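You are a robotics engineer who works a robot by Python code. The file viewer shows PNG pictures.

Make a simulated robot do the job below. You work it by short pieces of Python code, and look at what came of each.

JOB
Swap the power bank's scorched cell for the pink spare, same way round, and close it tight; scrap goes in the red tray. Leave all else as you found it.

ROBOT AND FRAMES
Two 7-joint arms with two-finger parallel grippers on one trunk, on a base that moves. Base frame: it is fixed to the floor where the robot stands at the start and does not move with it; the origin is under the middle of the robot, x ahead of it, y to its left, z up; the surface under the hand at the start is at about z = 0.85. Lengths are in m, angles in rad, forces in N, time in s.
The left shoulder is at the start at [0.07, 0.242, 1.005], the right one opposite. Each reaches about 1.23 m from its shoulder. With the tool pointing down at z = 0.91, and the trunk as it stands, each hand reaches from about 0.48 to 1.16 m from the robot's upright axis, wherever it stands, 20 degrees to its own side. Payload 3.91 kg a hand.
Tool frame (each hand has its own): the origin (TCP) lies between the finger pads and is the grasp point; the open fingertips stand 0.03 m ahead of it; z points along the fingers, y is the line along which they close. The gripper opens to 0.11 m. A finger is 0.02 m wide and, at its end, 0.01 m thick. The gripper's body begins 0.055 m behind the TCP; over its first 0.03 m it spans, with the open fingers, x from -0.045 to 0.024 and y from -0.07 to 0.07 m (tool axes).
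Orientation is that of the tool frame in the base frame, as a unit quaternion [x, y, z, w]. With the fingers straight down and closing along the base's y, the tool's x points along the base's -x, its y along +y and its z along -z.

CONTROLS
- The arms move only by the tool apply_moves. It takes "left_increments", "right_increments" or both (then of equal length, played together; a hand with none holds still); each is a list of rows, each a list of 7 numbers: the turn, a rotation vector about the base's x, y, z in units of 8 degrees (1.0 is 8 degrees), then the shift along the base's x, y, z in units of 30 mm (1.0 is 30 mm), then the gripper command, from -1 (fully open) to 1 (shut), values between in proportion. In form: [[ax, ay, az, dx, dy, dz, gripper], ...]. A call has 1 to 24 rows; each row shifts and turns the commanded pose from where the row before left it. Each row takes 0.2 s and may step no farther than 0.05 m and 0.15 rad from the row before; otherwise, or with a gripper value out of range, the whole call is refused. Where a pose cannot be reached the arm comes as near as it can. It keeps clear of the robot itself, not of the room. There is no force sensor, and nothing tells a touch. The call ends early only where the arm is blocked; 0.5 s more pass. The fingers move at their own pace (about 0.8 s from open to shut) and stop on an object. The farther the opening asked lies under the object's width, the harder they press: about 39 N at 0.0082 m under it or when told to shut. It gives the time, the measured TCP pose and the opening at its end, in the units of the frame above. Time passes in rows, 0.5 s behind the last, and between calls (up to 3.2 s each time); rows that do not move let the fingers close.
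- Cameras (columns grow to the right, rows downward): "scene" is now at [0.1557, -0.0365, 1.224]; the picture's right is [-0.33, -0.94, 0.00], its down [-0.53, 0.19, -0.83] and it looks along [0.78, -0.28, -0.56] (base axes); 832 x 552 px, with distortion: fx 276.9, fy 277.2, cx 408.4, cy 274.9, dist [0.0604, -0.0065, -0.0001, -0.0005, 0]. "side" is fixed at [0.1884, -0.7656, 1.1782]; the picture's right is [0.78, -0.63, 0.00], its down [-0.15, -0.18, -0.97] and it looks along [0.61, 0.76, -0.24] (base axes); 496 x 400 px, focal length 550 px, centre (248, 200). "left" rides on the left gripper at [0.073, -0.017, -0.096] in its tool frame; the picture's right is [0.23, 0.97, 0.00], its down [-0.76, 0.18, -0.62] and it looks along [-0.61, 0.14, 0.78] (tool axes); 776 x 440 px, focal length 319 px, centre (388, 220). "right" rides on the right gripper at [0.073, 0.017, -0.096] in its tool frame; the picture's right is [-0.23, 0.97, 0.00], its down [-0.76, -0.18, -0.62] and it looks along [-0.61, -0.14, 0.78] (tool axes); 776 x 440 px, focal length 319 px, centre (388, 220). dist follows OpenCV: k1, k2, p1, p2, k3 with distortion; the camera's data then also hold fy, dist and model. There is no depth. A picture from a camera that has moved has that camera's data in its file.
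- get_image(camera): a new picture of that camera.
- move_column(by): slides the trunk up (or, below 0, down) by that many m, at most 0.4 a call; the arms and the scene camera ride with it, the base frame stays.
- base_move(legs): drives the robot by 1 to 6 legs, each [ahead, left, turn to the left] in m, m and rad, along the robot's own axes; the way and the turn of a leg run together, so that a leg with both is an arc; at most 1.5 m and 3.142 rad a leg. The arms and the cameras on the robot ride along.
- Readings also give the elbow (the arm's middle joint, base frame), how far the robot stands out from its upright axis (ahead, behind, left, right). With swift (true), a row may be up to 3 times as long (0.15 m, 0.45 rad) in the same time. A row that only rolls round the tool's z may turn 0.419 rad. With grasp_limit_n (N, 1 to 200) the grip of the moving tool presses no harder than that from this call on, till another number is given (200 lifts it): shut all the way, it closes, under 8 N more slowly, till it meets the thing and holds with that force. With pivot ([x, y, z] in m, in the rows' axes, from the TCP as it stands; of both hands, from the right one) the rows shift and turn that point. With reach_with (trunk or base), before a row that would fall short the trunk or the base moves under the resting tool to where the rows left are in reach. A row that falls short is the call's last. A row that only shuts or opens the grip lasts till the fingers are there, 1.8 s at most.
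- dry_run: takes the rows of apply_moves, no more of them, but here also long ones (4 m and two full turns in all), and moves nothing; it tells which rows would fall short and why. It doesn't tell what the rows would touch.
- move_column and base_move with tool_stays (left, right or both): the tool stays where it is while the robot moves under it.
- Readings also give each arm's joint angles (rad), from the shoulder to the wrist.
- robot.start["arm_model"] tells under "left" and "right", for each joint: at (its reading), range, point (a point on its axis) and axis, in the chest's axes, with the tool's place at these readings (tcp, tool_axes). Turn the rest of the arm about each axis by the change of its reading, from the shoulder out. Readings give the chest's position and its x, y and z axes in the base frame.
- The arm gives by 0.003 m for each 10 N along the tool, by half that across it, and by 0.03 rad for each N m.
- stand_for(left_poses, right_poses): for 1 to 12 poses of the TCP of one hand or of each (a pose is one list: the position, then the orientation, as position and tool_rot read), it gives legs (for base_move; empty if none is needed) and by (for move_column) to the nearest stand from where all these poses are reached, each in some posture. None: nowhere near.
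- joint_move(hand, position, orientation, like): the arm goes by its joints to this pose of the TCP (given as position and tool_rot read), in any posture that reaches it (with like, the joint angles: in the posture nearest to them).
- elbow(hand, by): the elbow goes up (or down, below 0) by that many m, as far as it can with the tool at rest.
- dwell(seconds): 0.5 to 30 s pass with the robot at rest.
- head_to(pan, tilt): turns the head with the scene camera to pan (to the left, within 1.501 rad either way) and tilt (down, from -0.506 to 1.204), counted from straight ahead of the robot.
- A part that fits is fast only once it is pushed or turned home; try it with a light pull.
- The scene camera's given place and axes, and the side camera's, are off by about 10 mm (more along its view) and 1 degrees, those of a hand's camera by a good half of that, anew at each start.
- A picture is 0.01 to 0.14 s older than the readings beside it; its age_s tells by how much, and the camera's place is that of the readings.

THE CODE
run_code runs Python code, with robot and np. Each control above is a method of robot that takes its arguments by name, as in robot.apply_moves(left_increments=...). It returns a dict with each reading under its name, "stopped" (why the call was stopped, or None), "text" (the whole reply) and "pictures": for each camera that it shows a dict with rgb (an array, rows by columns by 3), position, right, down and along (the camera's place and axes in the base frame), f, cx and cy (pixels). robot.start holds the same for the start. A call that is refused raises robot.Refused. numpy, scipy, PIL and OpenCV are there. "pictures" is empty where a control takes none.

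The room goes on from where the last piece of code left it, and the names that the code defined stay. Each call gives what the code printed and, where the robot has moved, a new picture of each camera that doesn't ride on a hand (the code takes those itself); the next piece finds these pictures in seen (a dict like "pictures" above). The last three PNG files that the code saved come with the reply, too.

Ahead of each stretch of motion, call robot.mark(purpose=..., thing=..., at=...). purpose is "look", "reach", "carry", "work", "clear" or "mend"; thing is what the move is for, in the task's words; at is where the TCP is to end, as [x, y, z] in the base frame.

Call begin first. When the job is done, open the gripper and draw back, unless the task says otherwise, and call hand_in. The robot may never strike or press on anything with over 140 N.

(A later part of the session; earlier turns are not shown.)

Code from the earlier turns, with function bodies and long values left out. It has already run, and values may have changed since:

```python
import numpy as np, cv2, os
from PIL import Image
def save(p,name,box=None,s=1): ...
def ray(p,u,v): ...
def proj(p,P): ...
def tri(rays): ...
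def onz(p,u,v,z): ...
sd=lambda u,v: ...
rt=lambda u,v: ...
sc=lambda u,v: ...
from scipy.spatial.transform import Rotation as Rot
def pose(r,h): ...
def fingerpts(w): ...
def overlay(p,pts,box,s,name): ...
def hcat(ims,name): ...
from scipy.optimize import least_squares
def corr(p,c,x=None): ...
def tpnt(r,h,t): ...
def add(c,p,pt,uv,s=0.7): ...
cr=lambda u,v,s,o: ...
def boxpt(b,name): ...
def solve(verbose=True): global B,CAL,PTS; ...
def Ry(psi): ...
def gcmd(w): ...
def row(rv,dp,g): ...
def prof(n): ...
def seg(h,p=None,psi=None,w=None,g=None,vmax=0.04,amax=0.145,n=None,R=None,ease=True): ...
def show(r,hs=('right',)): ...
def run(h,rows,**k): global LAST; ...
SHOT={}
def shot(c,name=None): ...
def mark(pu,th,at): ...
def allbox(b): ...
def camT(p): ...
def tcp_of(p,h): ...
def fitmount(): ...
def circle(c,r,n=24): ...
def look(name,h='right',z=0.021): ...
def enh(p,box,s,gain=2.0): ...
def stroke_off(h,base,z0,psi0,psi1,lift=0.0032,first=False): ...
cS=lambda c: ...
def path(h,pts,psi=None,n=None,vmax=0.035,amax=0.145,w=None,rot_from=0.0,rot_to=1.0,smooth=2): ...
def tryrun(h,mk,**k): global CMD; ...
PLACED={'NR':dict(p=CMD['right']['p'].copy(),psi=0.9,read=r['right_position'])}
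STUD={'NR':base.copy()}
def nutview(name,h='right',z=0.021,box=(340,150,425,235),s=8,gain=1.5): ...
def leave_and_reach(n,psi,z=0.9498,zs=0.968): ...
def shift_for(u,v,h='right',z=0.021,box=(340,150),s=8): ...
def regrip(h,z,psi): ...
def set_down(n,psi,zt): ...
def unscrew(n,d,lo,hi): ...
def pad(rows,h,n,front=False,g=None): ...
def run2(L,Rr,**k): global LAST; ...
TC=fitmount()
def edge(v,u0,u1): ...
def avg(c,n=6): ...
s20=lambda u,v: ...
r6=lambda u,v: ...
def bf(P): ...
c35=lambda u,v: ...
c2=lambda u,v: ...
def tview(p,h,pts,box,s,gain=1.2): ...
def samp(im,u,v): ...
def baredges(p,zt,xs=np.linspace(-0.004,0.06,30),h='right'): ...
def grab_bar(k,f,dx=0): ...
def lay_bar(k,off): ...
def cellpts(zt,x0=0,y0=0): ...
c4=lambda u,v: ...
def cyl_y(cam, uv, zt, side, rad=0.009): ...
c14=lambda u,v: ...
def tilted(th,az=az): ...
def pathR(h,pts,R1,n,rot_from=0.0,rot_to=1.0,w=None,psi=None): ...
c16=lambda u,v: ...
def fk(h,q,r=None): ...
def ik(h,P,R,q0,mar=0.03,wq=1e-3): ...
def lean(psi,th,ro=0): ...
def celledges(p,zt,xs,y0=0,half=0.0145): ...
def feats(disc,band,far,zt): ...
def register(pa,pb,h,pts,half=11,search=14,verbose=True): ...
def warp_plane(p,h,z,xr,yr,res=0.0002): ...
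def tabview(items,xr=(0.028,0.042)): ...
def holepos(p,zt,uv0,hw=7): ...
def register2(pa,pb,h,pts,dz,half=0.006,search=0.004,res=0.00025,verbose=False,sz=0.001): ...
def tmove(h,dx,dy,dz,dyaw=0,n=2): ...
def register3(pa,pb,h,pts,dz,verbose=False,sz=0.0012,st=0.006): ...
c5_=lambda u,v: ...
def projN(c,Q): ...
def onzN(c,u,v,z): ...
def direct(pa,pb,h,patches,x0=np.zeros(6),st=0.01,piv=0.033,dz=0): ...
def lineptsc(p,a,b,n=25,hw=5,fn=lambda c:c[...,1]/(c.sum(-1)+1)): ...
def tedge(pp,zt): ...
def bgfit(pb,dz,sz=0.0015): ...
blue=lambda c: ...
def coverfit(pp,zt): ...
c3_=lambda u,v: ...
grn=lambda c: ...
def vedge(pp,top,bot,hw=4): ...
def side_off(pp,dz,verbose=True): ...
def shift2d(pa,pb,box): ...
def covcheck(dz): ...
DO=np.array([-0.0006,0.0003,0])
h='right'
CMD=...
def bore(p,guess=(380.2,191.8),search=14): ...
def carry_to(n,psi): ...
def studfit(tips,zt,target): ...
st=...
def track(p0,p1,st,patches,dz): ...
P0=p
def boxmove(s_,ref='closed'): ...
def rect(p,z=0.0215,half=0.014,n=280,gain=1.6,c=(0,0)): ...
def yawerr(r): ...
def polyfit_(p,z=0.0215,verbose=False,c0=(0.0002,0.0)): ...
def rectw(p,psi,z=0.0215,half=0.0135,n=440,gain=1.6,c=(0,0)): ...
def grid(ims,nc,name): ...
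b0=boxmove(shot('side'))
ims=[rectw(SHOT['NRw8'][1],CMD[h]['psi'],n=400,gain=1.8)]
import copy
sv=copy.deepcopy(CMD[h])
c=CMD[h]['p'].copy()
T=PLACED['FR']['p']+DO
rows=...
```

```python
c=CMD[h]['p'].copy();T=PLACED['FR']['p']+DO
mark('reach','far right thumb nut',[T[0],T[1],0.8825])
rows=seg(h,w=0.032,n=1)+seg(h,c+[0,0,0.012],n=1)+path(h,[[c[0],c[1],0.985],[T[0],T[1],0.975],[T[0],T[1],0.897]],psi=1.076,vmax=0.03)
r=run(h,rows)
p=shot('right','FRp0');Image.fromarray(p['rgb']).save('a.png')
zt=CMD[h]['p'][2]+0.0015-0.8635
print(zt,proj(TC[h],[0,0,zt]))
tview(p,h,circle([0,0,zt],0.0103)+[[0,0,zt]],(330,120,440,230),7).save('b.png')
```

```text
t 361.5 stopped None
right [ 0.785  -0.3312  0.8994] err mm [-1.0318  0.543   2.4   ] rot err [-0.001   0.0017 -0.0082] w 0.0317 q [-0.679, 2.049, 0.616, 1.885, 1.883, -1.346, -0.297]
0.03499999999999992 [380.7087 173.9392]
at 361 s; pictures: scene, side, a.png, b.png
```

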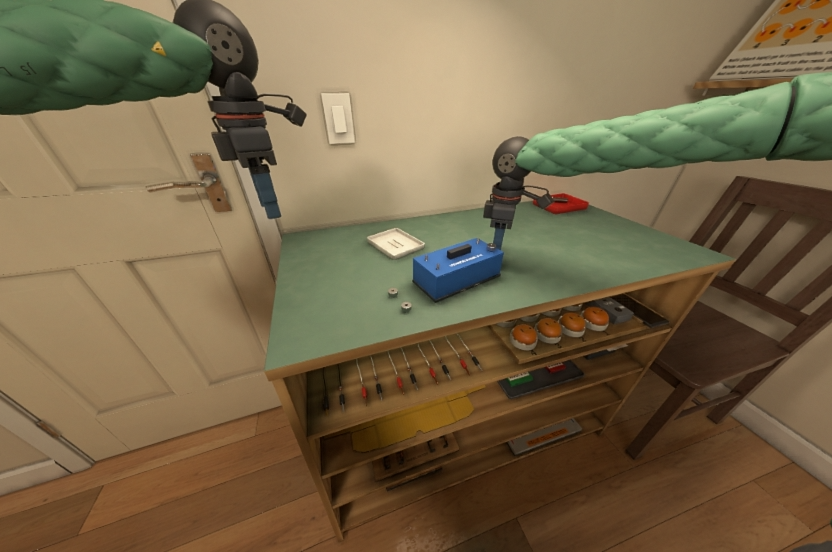

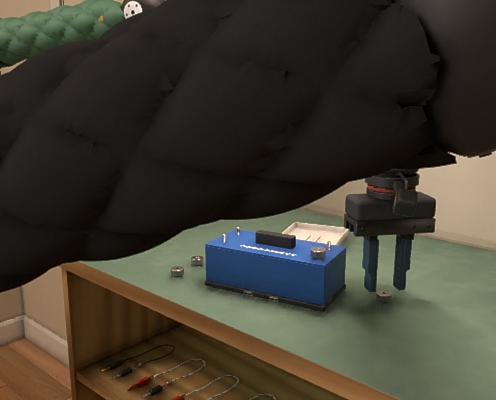

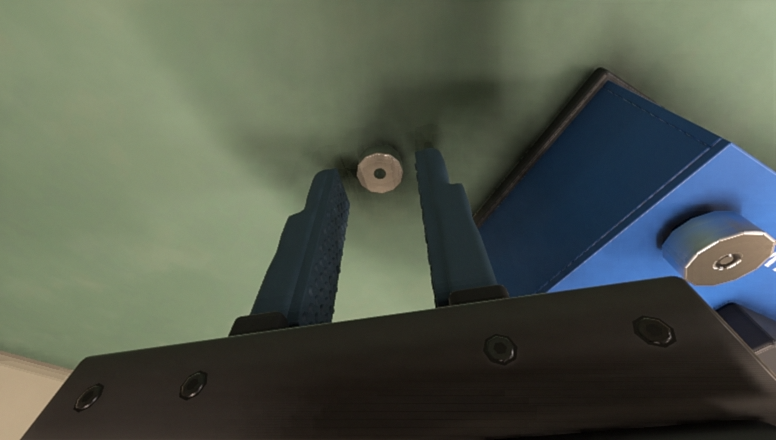

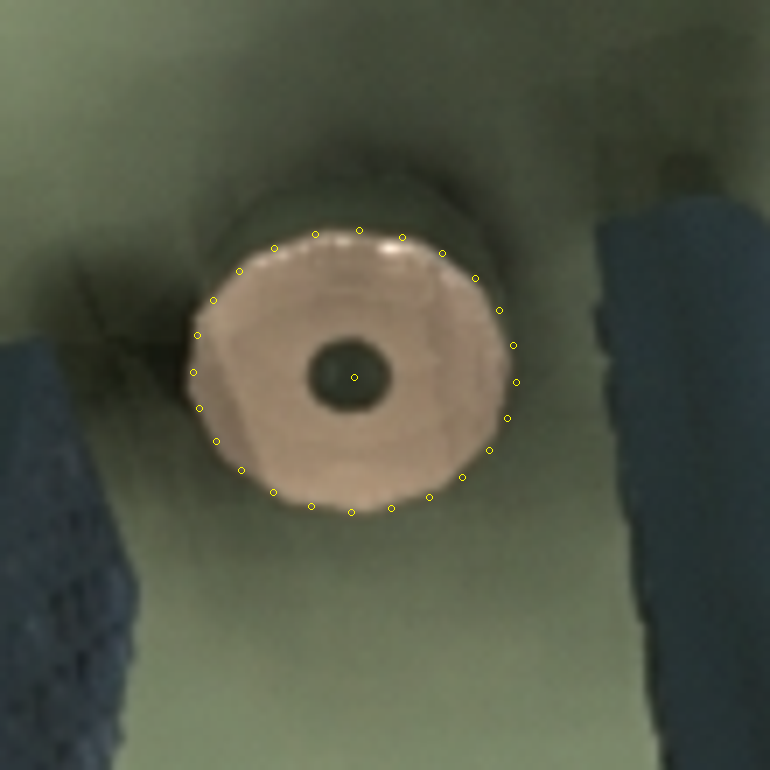

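```python
r=run(h,tmove(h,0.0,-0.0002,0.8825-CMD[h]['p'][2],n=2))
DO0=DO.copy();DO=np.array([-0.0018,0.0004,0])
r=carry_to('FR',3.5)
p=shot('right','FRh0');Image.fromarray(p['rgb']).save('a.png');print(bore(p))
enh(p,(320,100,450,230),7,1.4).save('b.png')
```

```text
t 362.2 stopped None
right [ 0.7861 -0.3311  0.8847] err mm [-0.1078  0.7379  2.2   ] rot err [-0.002   0.0034 -0.0082] w 0.0317 q [-0.695, 2.049, 0.607, 1.887, 1.871, -1.325, -0.295]
t 363.3 stopped None
right [ 0.785  -0.3313  0.8857] err mm [-1.2078  0.5379  3.2   ] rot err [-0.0007 -0.0027 -0.0055] w 0.0196 q [-0.695, 2.049, 0.607, 1.89, 1.868, -1.319, -0.293]
t 367.7 stopped None
right [ 0.7434 -0.2608  0.9827] err mm [-1.6361 -0.2918  3.2   ] rot err [ 0.0052  0.005  -0.0025] w 0.0197 q [-0.733, 2.054, 0.881, 1.957, 1.93, -1.511, -2.569]
(array([380.7896, 192.1757]), 0.9190661907196045)
at 368 s; pictures: scene, side, a.png, b.png
```

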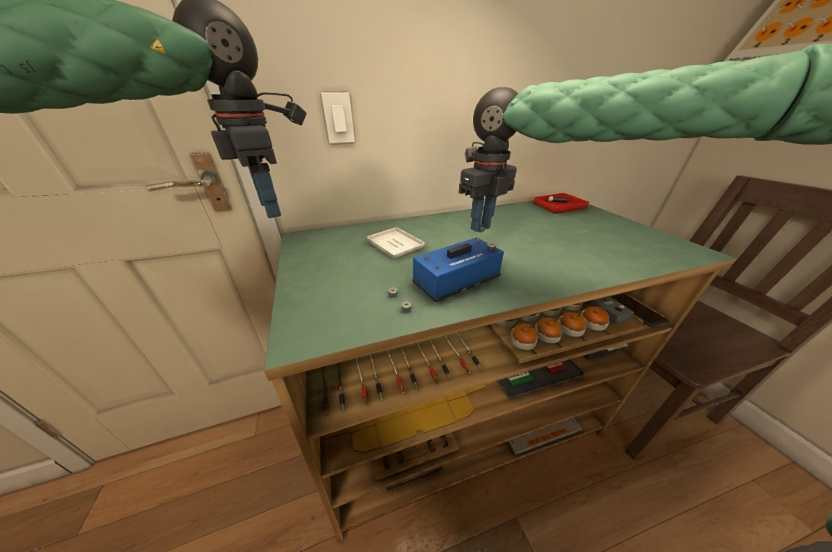

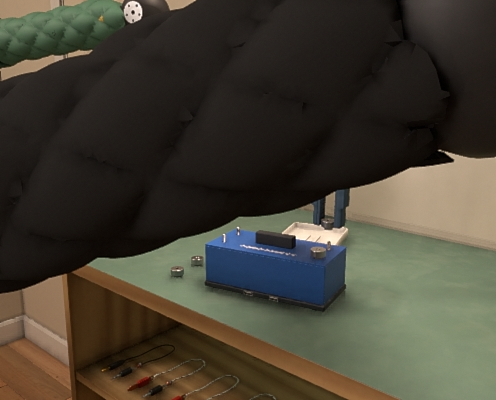

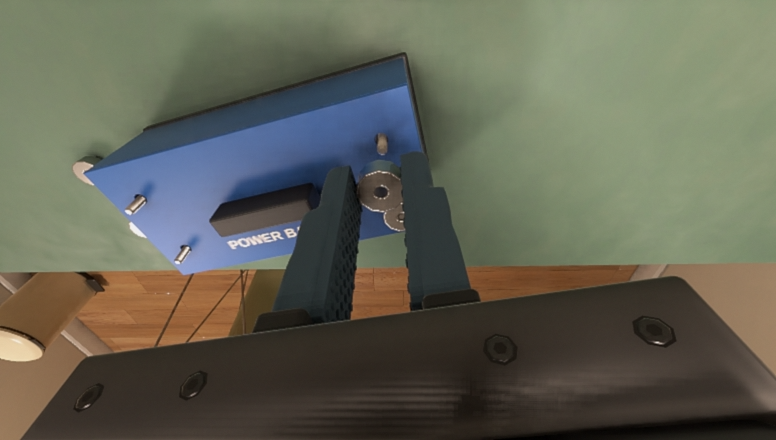

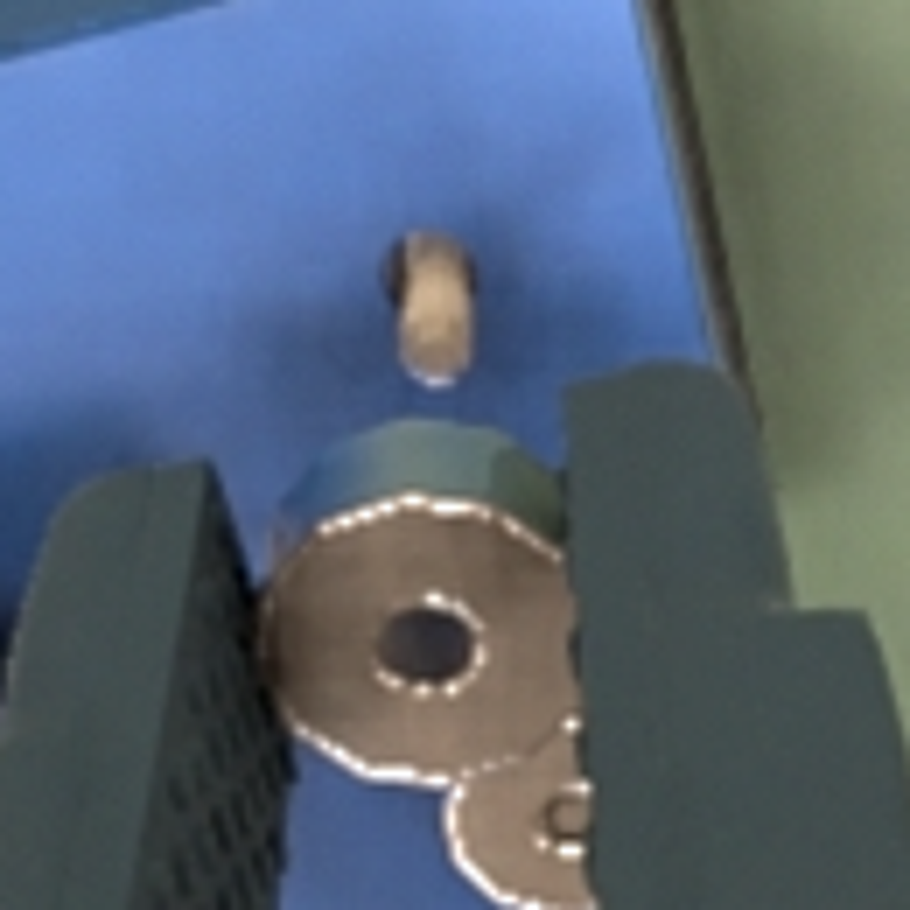

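```python
def cropg(p,u,v,r=15,s=14,gain=1.3):
    from PIL import ImageDraw
    im=enh(p,(u-r,v-r,u+r,v+r),s,gain);d=ImageDraw.Draw(im)
    for k in range(-r,r+1,5):
        d.line([((k+r)*s,0),((k+r)*s,8)],fill=(255,255,0));d.text(((k+r)*s+2,8),str(u+k),fill=(255,255,0))
        d.line([(0,(k+r)*s),(8,(k+r)*s)],fill=(255,255,0));d.text((10,(k+r)*s),str(v+k),fill=(255,255,0))
    return im
hcat([cropg(p,382,145),cropg(p,135,205),cropg(p,182,255),cropg(p,398,217)],'a.png')
u,v=proj(TC[h],st);print(u,v)
hcat([cropg(P0,int(u),int(v)-4)],'b.png')
```

```text
382.58970380932374 156.39577387133636
at 368 s; pictures: a.png, b.png
```

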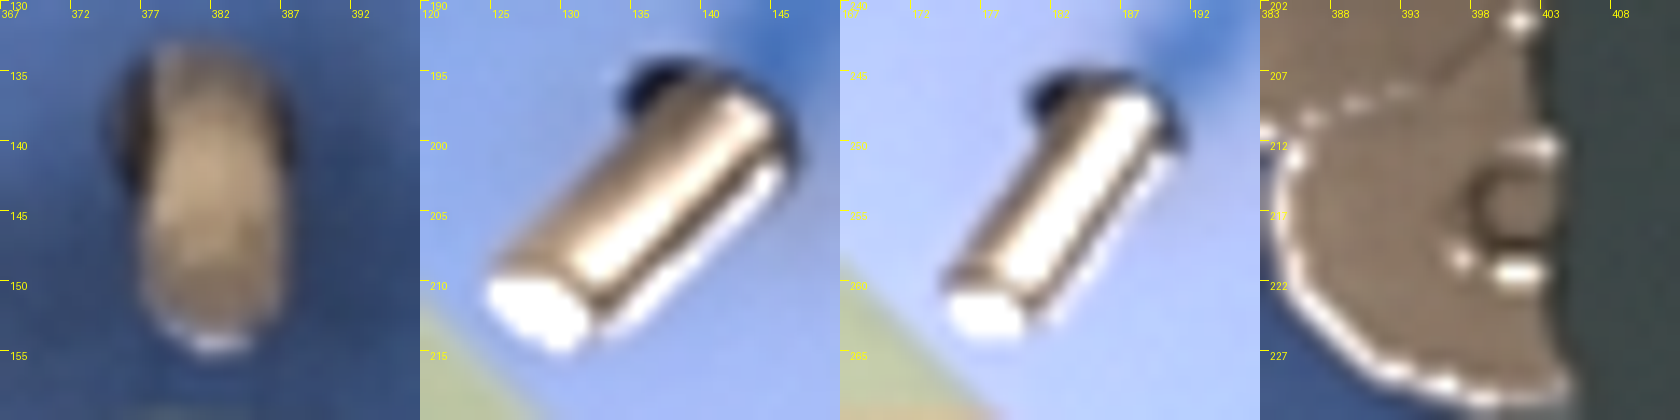

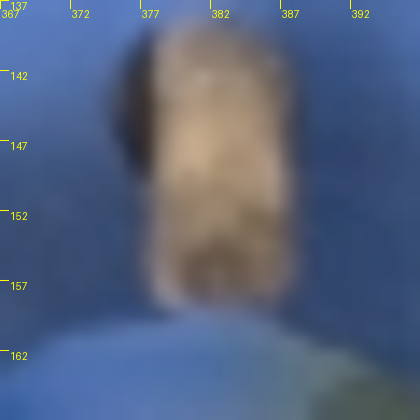

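```python
st=studfit({'FR':(382.1,151.7),'FL':(128.4,212.2),'NL':(177.4,262.3),'NR':(401.5,216.9)},0.0535,'FR')
bo=onz(TC[h],*bore(p)[0],0.020);print(st,bo,(st-bo)*1000)
s_=shot('side','FRh0s');enh(s_,(300,205,350,265),14,1.5).save('a.png')
```

```text
stud [1.36 0.73 0.31] [ 0.0125 -0.003   0.0008] [-0.1 -0.1  0.2  0.2 -0.2  0.4  0.1 -0.1]
[0.0014 0.0007 0.0538] [0.0002 0.0003 0.02  ] [ 1.1906  0.4223 33.8062]
at 368 s; pictures: a.png
```

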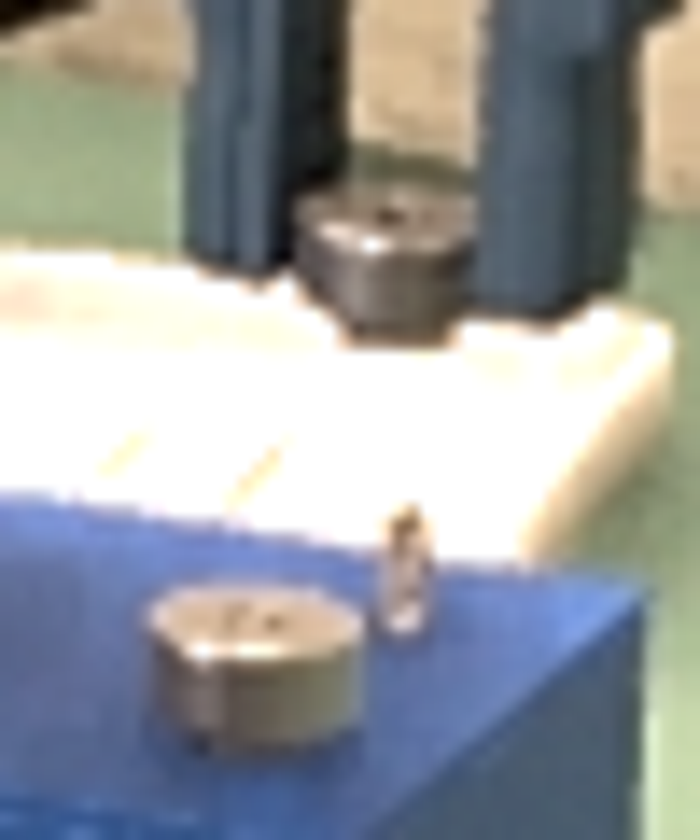

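```python
P0=SHOT['FRh0'][1];z0=st[2]
PT=[(120,190,150,217,z0+0.006),(172,243,193,266,z0+0.006),(226,232,262,253,z0+0.012),(260,224,292,246,z0+0.012),(330,85,400,112,z0+0.012),(100,145,160,170,z0+0.012)]
dz=-0.018
r=run(h,tmove(h,0.0009,0.0003,dz,n=3))
p=shot('right','FRh1');s_=shot('side','FRh1s')
print(np.round((track(P0,p,st,PT,dz)-bo)*1000,2), bore(p))
hcat([enh(p,(330,130,440,230),7,1.5),enh(s_,(300,205,350,265),12,1.5)],'a.png');Image.fromarray(p['rgb']).save('b.png')
```

```text
t 368.6 stopped None
right [ 0.7449 -0.2597  0.965 ] err mm [-1.0842  0.7734  3.5   ] rot err [ 0.0048  0.007  -0.0025] w 0.0197 q [-0.749, 2.053, 0.866, 1.965, 1.913, -1.485, -2.566]
moved (tool) mm [-1.2  -0.25 -0.19] yaw -0.0006 tilt [ 0.0005 -0.0074] sig [0.11 0.12 0.25 0.73 1.54 1.49] res [0.41, 0.39, 0.3, 0.25, 0.46, 0.32]
[-0.01  0.17 15.62] (array([380.7641, 192.2929]), 0.9137904644012451)
at 369 s; pictures: scene, side, a.png, b.png
```

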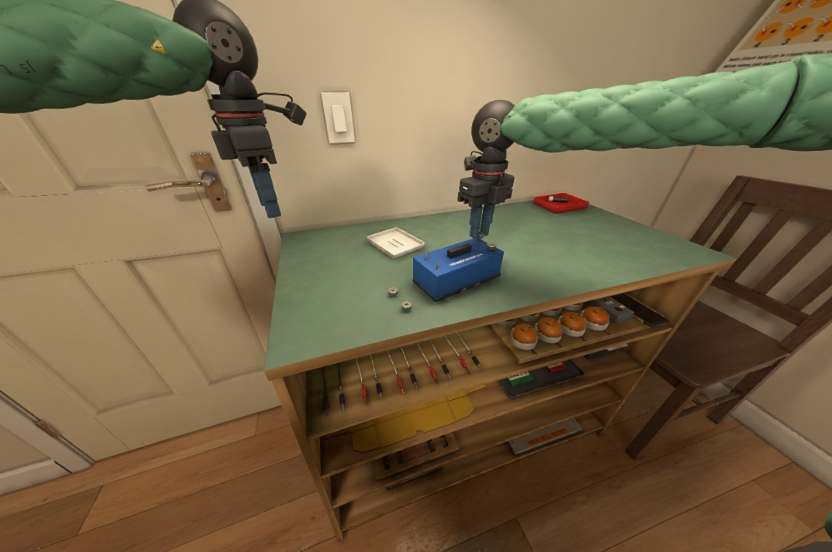

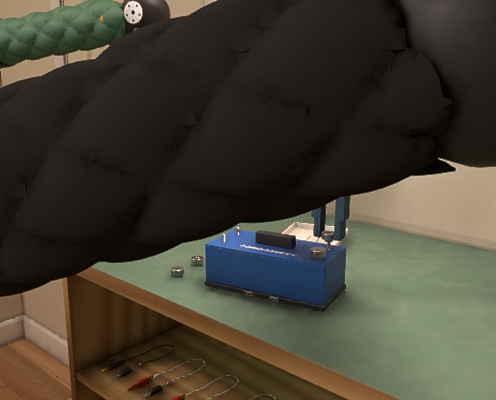

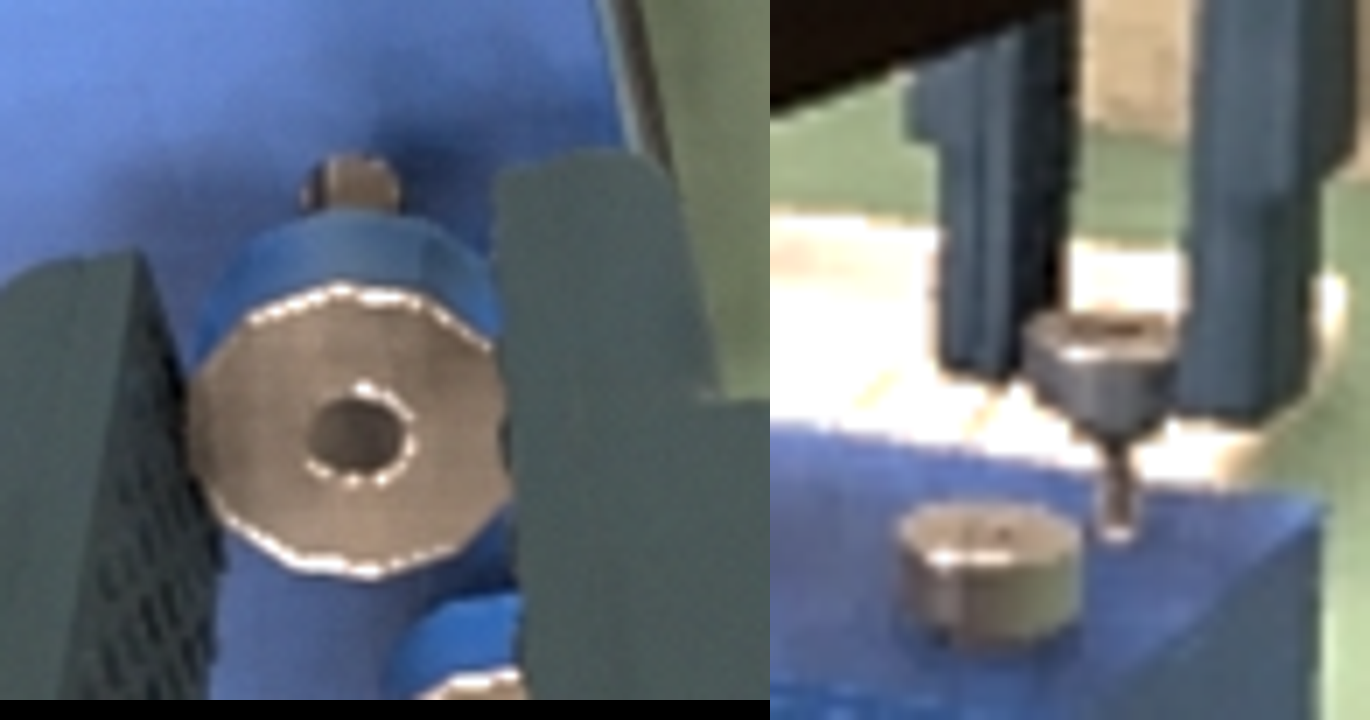

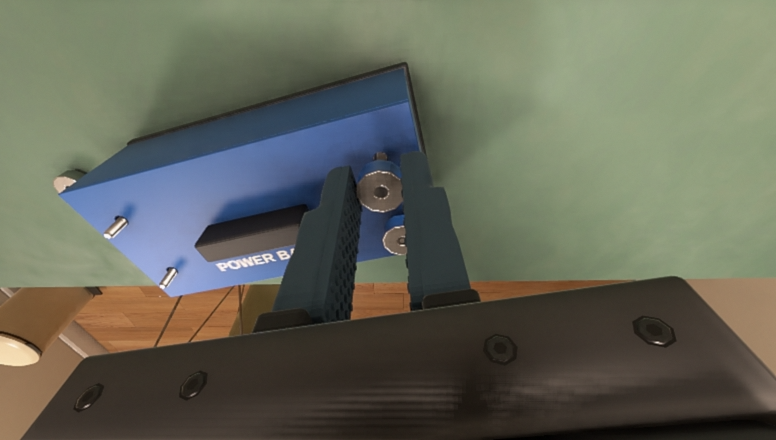

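```python
r=run(h,tmove(h,0,0,-0.0065,n=3));dz+=-0.0065
p=shot('right','FRh2');e=(track(P0,p,st,PT,dz)-bo)*1000;print(np.round(e,2),bore(p))
if e[2]<10.5 and abs(bore(p)[0][1]-192.2)<0.7:
    r=run(h,tmove(h,0,0,-0.0065,n=2));dz+=-0.0065
    p=shot('right','FRh3');e=(track(P0,p,st,PT,dz)-bo)*1000;print(np.round(e,2),bore(p))
s_=shot('side')
hcat([enh(p,(330,130,440,230),7,1.5),enh(s_,(300,205,350,265),12,1.5)],'a.png');print(CMD[h]['p'])
```

```text
t 370.0 stopped None
right [ 0.746  -0.2597  0.9572] err mm [0.0158 0.7734 2.2   ] rot err [ 0.0036  0.0027 -0.0005] w 0.019 q [-0.761, 2.046, 0.876, 1.972, 1.897, -1.482, -2.56]
moved (tool) mm [-1.33 -0.45  0.11] yaw -0.0019 tilt [-0.0021 -0.023 ] sig [0.11 0.12 0.24 0.71 1.52 1.37] res [0.54, 0.39, 0.37, 0.3, 0.52, 0.37]
[-0.14 -0.03  9.42] (array([381.2489, 196.3155]), 0.9110476970672607)
[ 0.746  -0.2605  0.955 ]
at 370 s; pictures: scene, side, a.png
```

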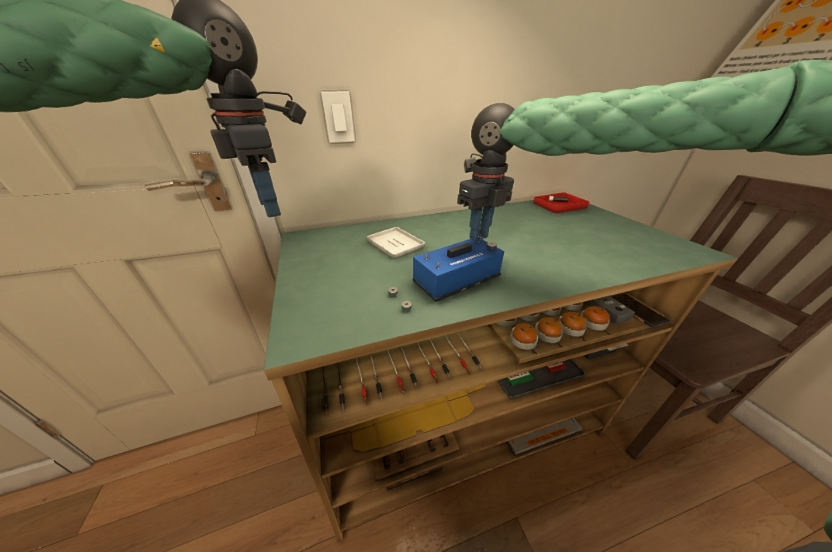

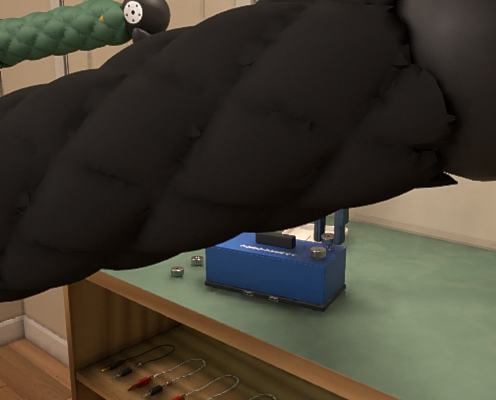

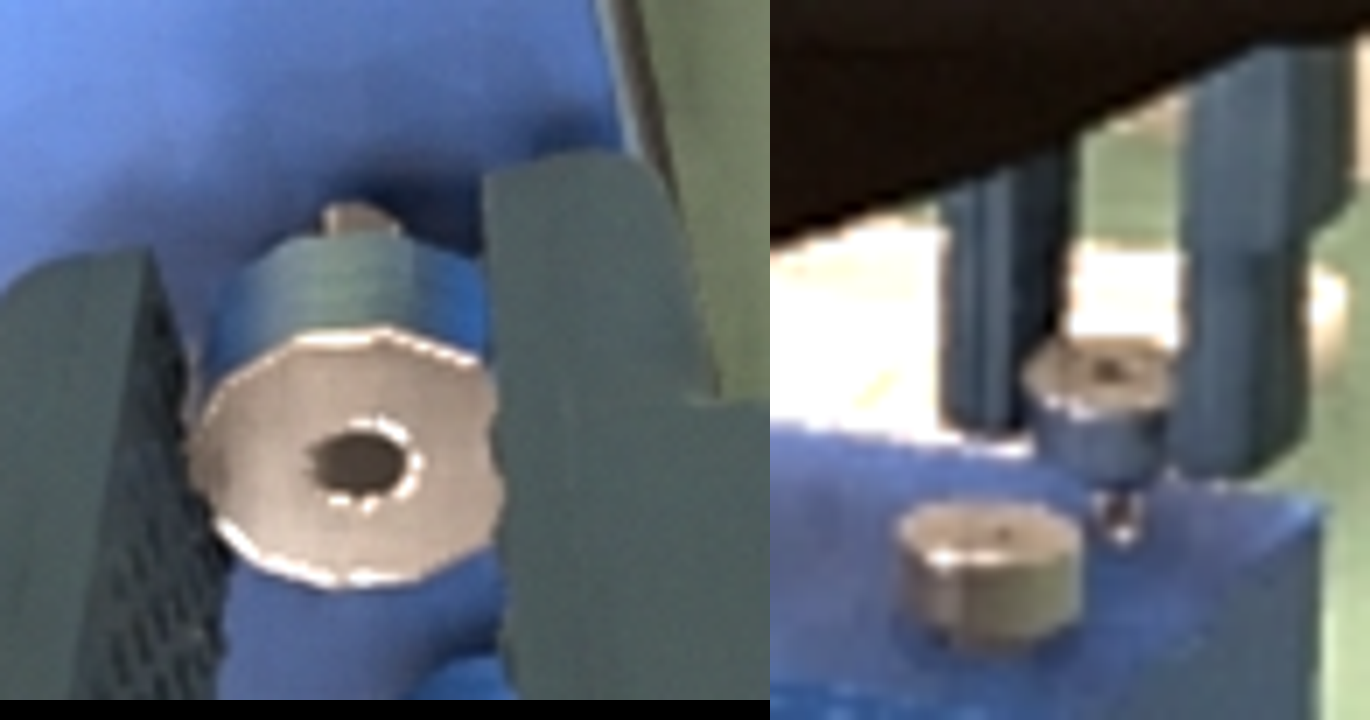

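```python
p=SHOT['FRh2'][1]
hcat([cropg(SHOT['FRh1'][1],381,185,r=35,s=12,gain=1.4),cropg(p,381,185,r=35,s=12,gain=1.4)],'a.png')
hcat([enh(SHOT['FRh1s'][1],(312,222,344,256),24,1.5),enh(s_,(312,222,344,256),24,1.5)],'b.png')
```

```text
at 370 s; pictures: a.png, b.png
```

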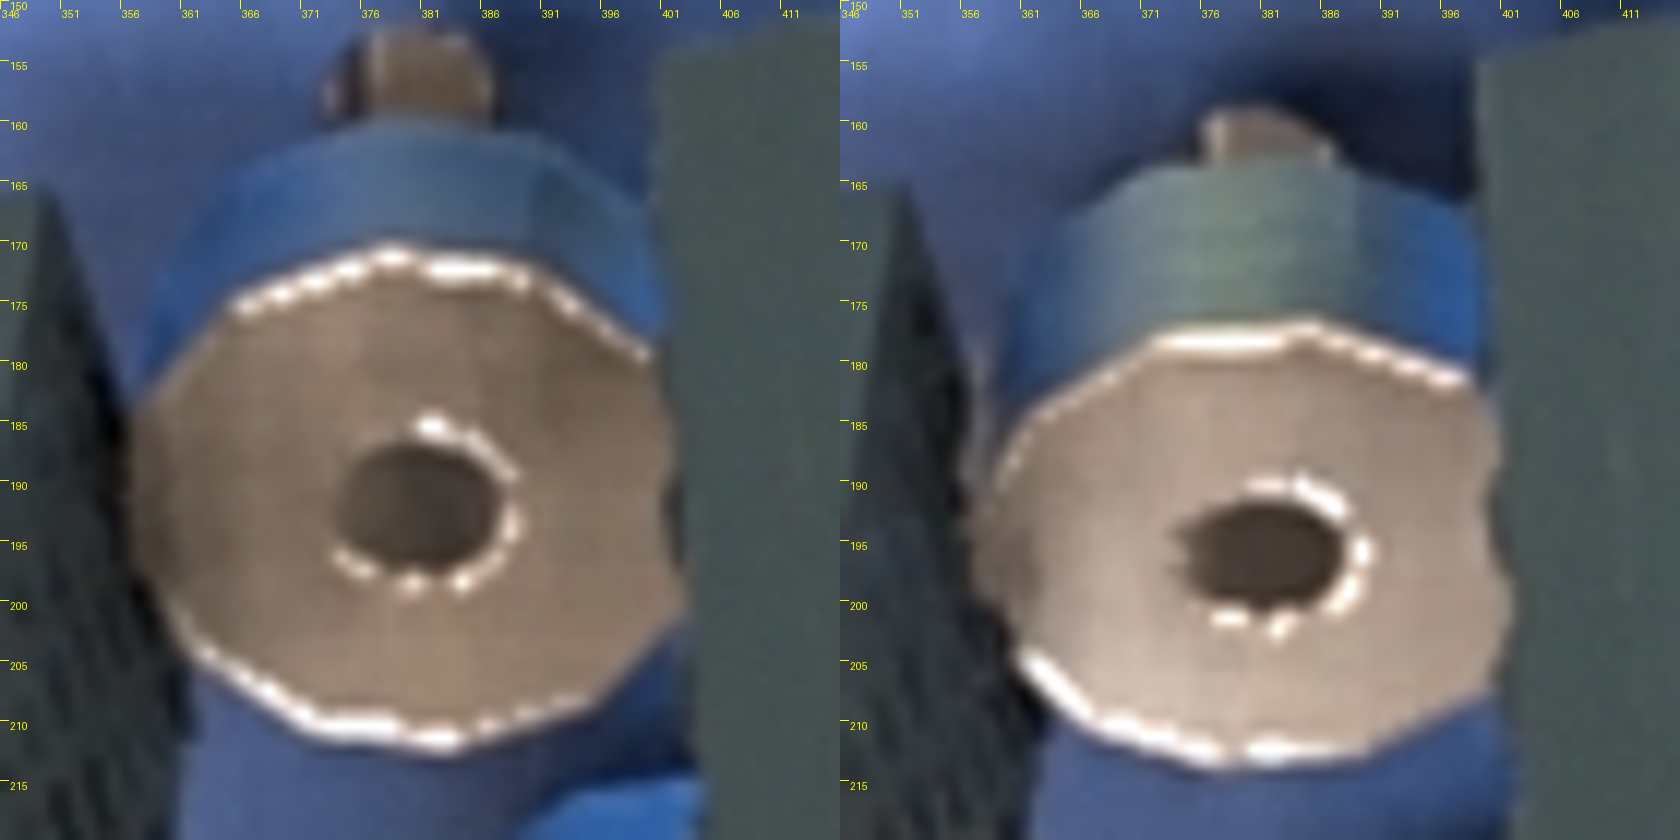

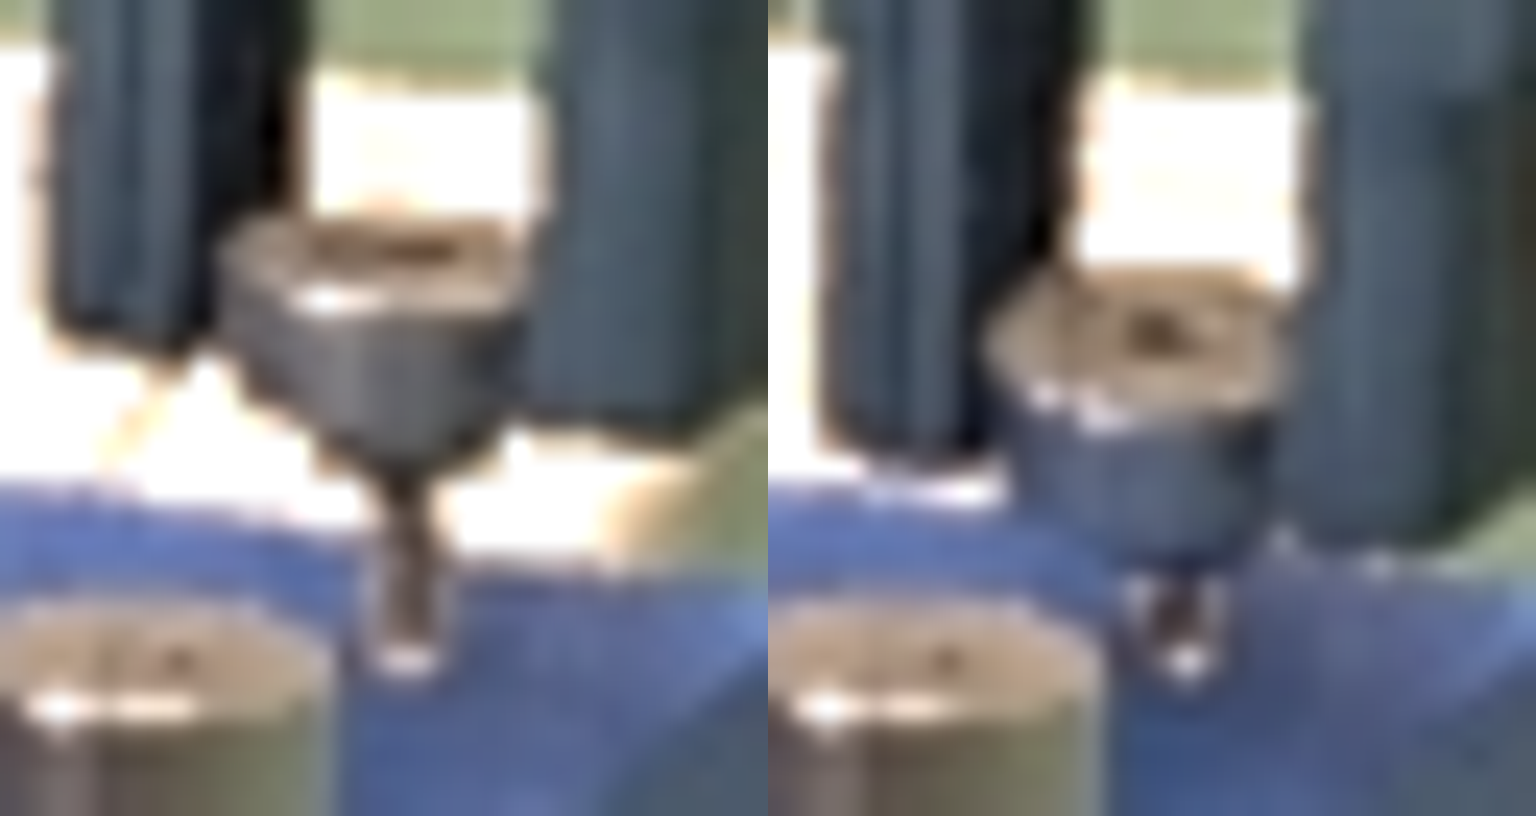

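```python
def nutfit(top,bot,bo_,yaw0,Rr=0.0102,H=0.0103):
    def model(x):
        R=Rot.from_rotvec([x[3],x[4],0]);c=x[:3]
        f=lambda k,zz:c+R.apply([Rr*np.cos(x[5]+k*np.pi/6),Rr*np.sin(x[5]+k*np.pi/6),zz])
        return R,c,f
    def res(x):
        R,c,f=model(x)
        return np.r_[np.concatenate([proj(TC[h],f(k,0))-uv for k,uv in top.items()]),np.concatenate([proj(TC[h],f(k,x[6]))-uv for k,uv in bot.items()]),(proj(TC[h],c)-bo_),(x[6]-H)/0.001,(x[2]-0.0195)/0.004]
    s=least_squares(res,[0,0,0.02,0,0,yaw0,H],x_scale=[1e-3]*3+[.1]*3+[1e-3]);R,c,f=model(s.x)
    print('top',np.round(c*1000,2),'tilt deg',np.round(np.degrees(s.x[3:6]),1),'H',round(s.x[6]*1000,1),'bottom',np.round((c+R.apply([0,0,0.0125]))*1000,2),'rms',np.sqrt(np.mean(s.fun**2)).round(2));return s.x
x1=nutfit({0:(378.7,171.3),1:(390.2,172.9),-1:(366.4,175.3),2:(400.2,179.8),6:(383.9,211.8),7:(372.3,210.7),5:(395.2,208.3),8:(362.3,203.8)},{0:(379.3,160.2),1:(391,161.4),-1:(367.3,163.3)},(380.76,192.3),0.1)
x2=nutfit({0:(372.7,178.5),1:(385.3,177.3),-1:(361.8,185),2:(398.1,181.8),6:(389.8,212.5),7:(378.1,213.3),8:(366.4,209.8),5:(400.2,207.5)},{0:(371.8,164),1:(384.8,162.9)},(381.25,196.3),-0.1)
print('stud',(track(P0,p,st,PT,dz))*1000)
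```

```text
top [-2.37 -0.25 23.73] tilt deg [-0.6 -1.8  6.4] H 10.2 bottom [-2.76 -0.11 36.22] rms 0.38
top [-2.24  0.04 20.42] tilt deg [ 0.2  8.5 -7.3] H 9.6 bottom [-0.4  -0.02 32.78] rms 0.29
moved (tool) mm [-1.33 -0.45  0.11] yaw -0.0019 tilt [-0.0021 -0.023 ] sig [0.11 0.12 0.24 0.71 1.52 1.37] res [0.54, 0.39, 0.37, 0.3, 0.52, 0.37]
stud [ 0.0345  0.2812 29.4159]
at 370 s; pictures: none, as the robot has not moved
```

```python
mark('mend','straighten far right thumb nut on its stud',[0.7478,-0.2599,0.954])
r=run(h,seg(h,n=1)+tmove(h,0.0019,0.0001,-0.0008,n=2),grasp_limit_n=4);dz+=-0.0008
p=shot('right','FRh3');s_=shot('side');print('stud',(track(P0,p,st,PT,dz))*1000,bore(p))
hcat([cropg(p,381,185,r=35,s=12,gain=1.4),enh(s_,(312,222,344,256),24,1.5)],'a.png')
```

```text
t 370.9 stopped None
right [ 0.7462 -0.2606  0.9587] err mm [-1.5985 -0.6994  4.5   ] rot err [ 0.0029  0.0066 -0.0005] w 0.0194 q [-0.764, 2.049, 0.876, 1.967, 1.901, -1.482, -2.562]
moved (tool) mm [-1.91 -0.54  0.45] yaw -0.0031 tilt [-0.0057 -0.0206] sig [0.11 0.12 0.25 0.74 1.6  1.4 ] res [0.53, 0.39, 0.39, 0.32, 0.57, 0.4]
stud [-0.5483  0.1893 28.956 ] (array([381.1793, 196.2367]), 0.9054367542266846)
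at 371 s; pictures: scene, side, a.png
```

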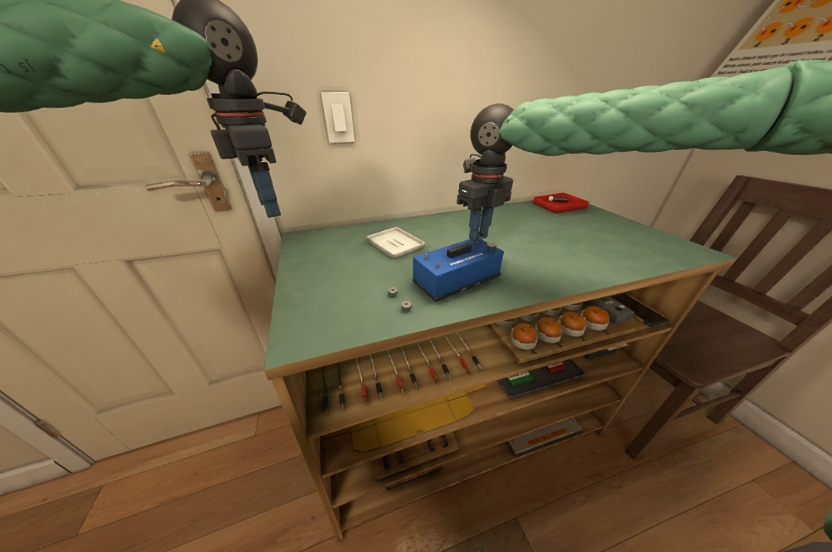

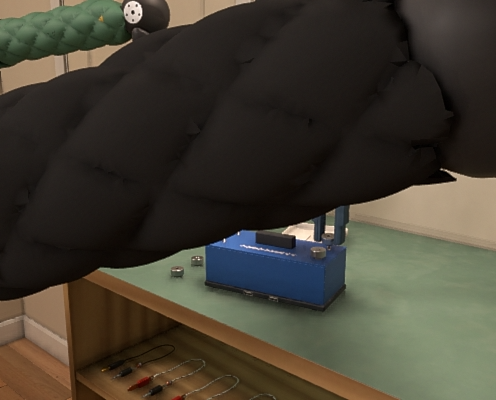

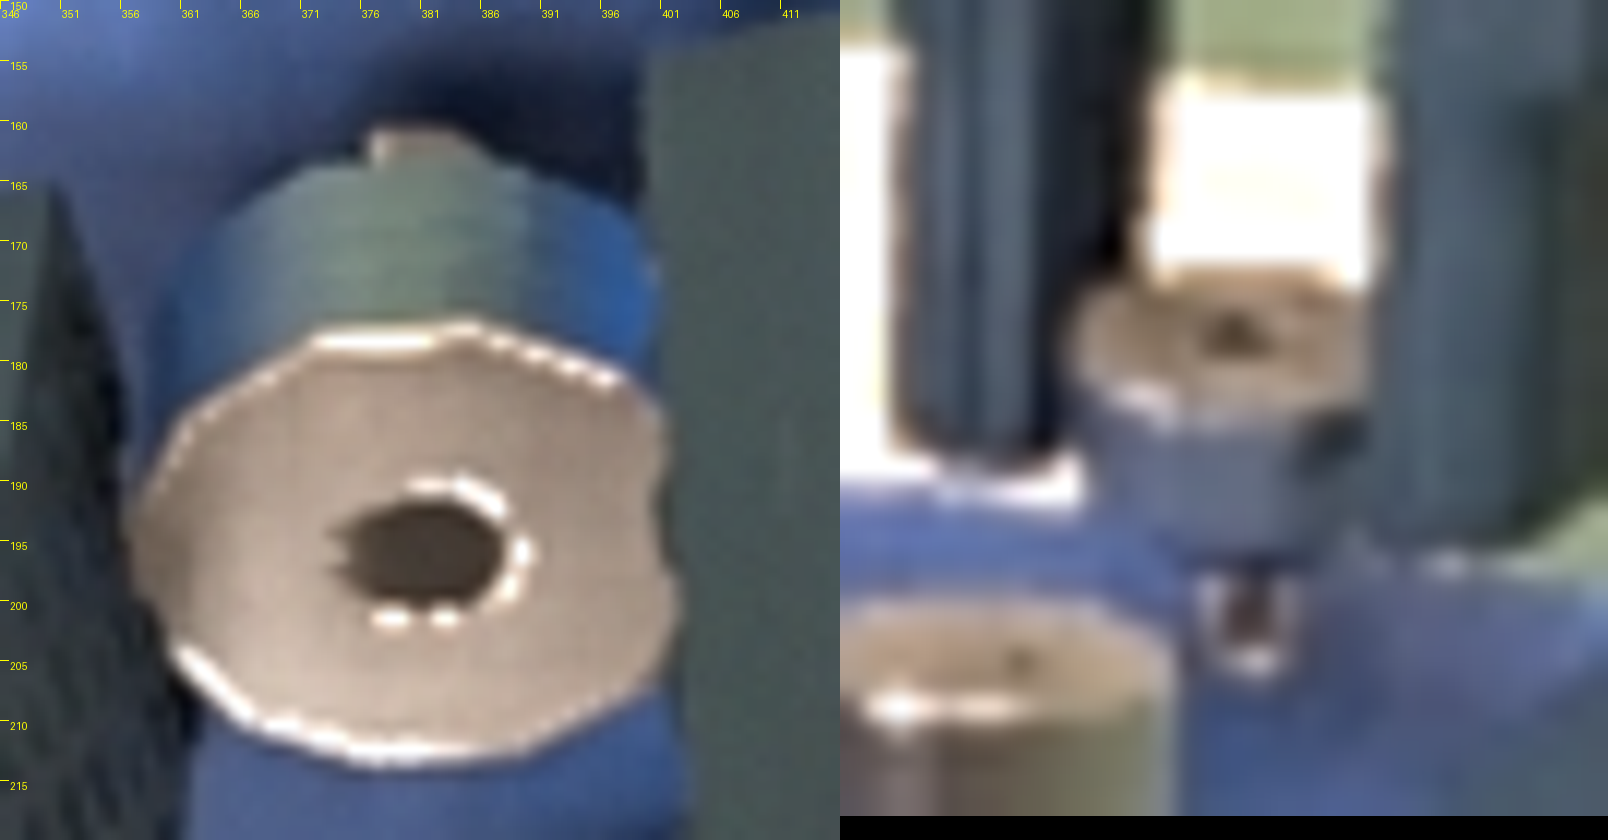

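```python
r=run(h,seg(h,w=0.024,n=1))
p=shot('right','FRh4');s_=shot('side');print('stud',(track(P0,p,st,PT,dz))*1000,bore(p))
hcat([cropg(p,381,185,r=35,s=12,gain=1.4),enh(s_,(312,222,344,256),24,1.5)],'a.png')
```

```text
t 372.2 stopped None
right [ 0.7466 -0.2607  0.9591] err mm [-1.1985 -0.7994  4.9   ] rot err [ 0.0036  0.0027 -0.0005] w 0.0253 q [-0.763, 2.049, 0.876, 1.967, 1.901, -1.482, -2.564]
moved (tool) mm [-2.39 -1.48  1.54] yaw -0.0053 tilt [-0.0053 -0.0232] sig [0.11 0.11 0.26 0.73 1.63 1.41] res [0.52, 0.41, 0.4, 0.69, 0.63, 0.38]
stud [-1.0297 -0.7474 30.0485] (array([381.2779, 186.8152]), 0.9419413805007935)
at 372 s; pictures: scene, side, a.png
```

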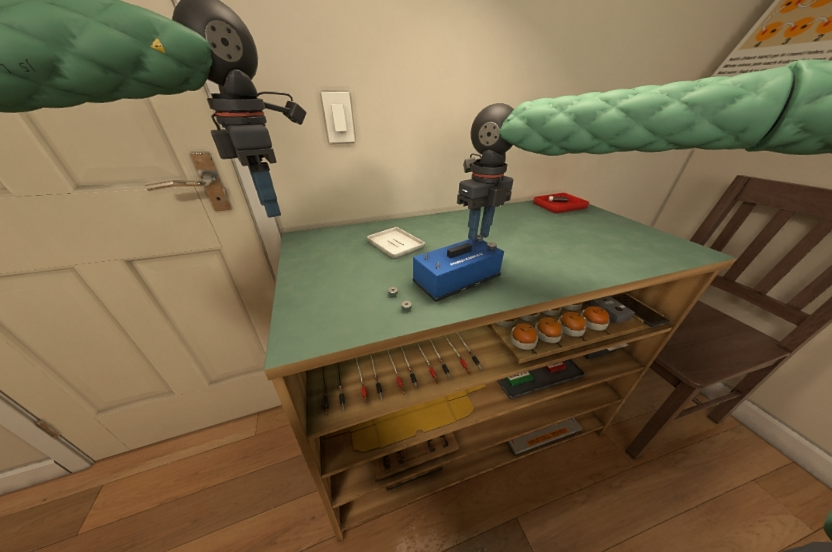

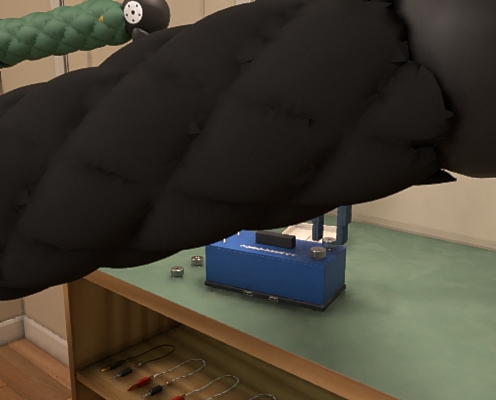

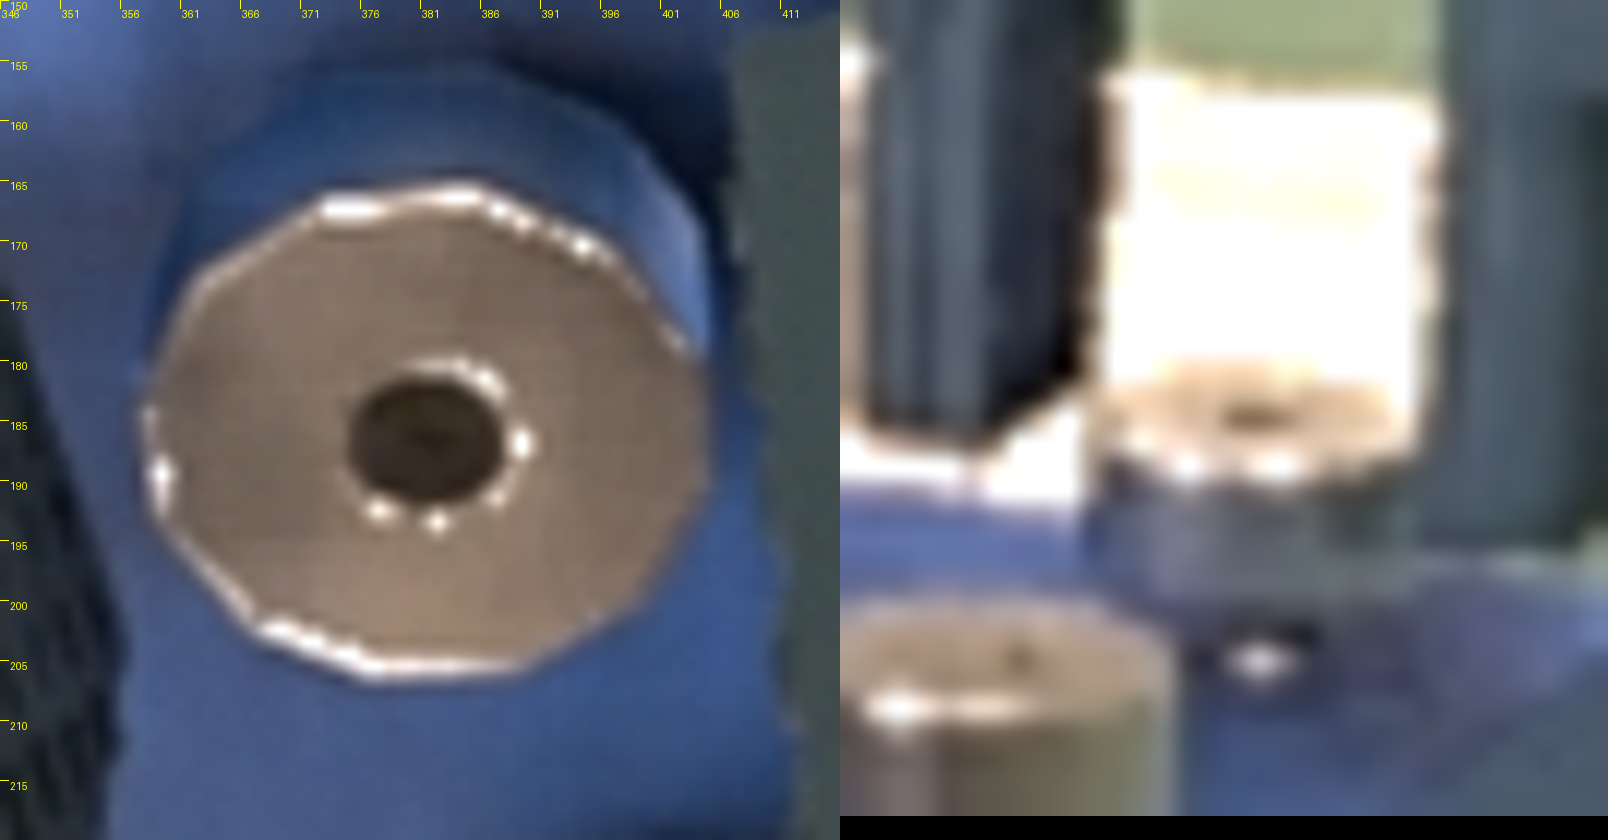

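```python
x=nutfit({0:(373.1,167.3),1:(385.3,166.4),-1:(363.1,173.6),2:(396.8,171.3),3:(404.8,180),6:(389.8,205.4),7:(376.8,205.7),8:(367.3,201.7),5:(399.3,200),9:(359.2,192.1)},{0:(373,156.6),1:(385.5,155.7)},(381.28,186.8),-0.1)
print(onz(TC[h],381.28,186.8,0.026)*1000)
mark('work','screw on far right thumb nut',[0.747,-0.260,0.948])
r=run(h,tmove(h,-0.0008,0.0003,-0.0048,n=2))
p=shot('right','FRh5');print(bore(p),onz(TC[h],*bore(p)[0],0.0205)*1000,CMD[h]['p'])
hcat([cropg(p,381,185,r=35,s=12,gain=1.4)],'a.png')
```

```text
top [-1.09  0.18 25.86] tilt deg [-0.4  0.6 -6.6] H 9.4 bottom [-0.97  0.26 38.36] rms 0.57
[-1.0689  0.1306 26.    ]
t 373.1 stopped None
right [ 0.7467 -0.2606  0.9532] err mm [-0.4546 -0.1379  3.8   ] rot err [0.0055 0.003  0.0015] w 0.0254 q [-0.768, 2.047, 0.871, 1.97, 1.897, -1.475, -2.562]
(array([380.5192, 192.6512]), 0.9604842662811279) [-0.3521  0.0578 20.5   ] [ 0.7472 -0.2605  0.9494]
at 373 s; pictures: scene, side, a.png
```

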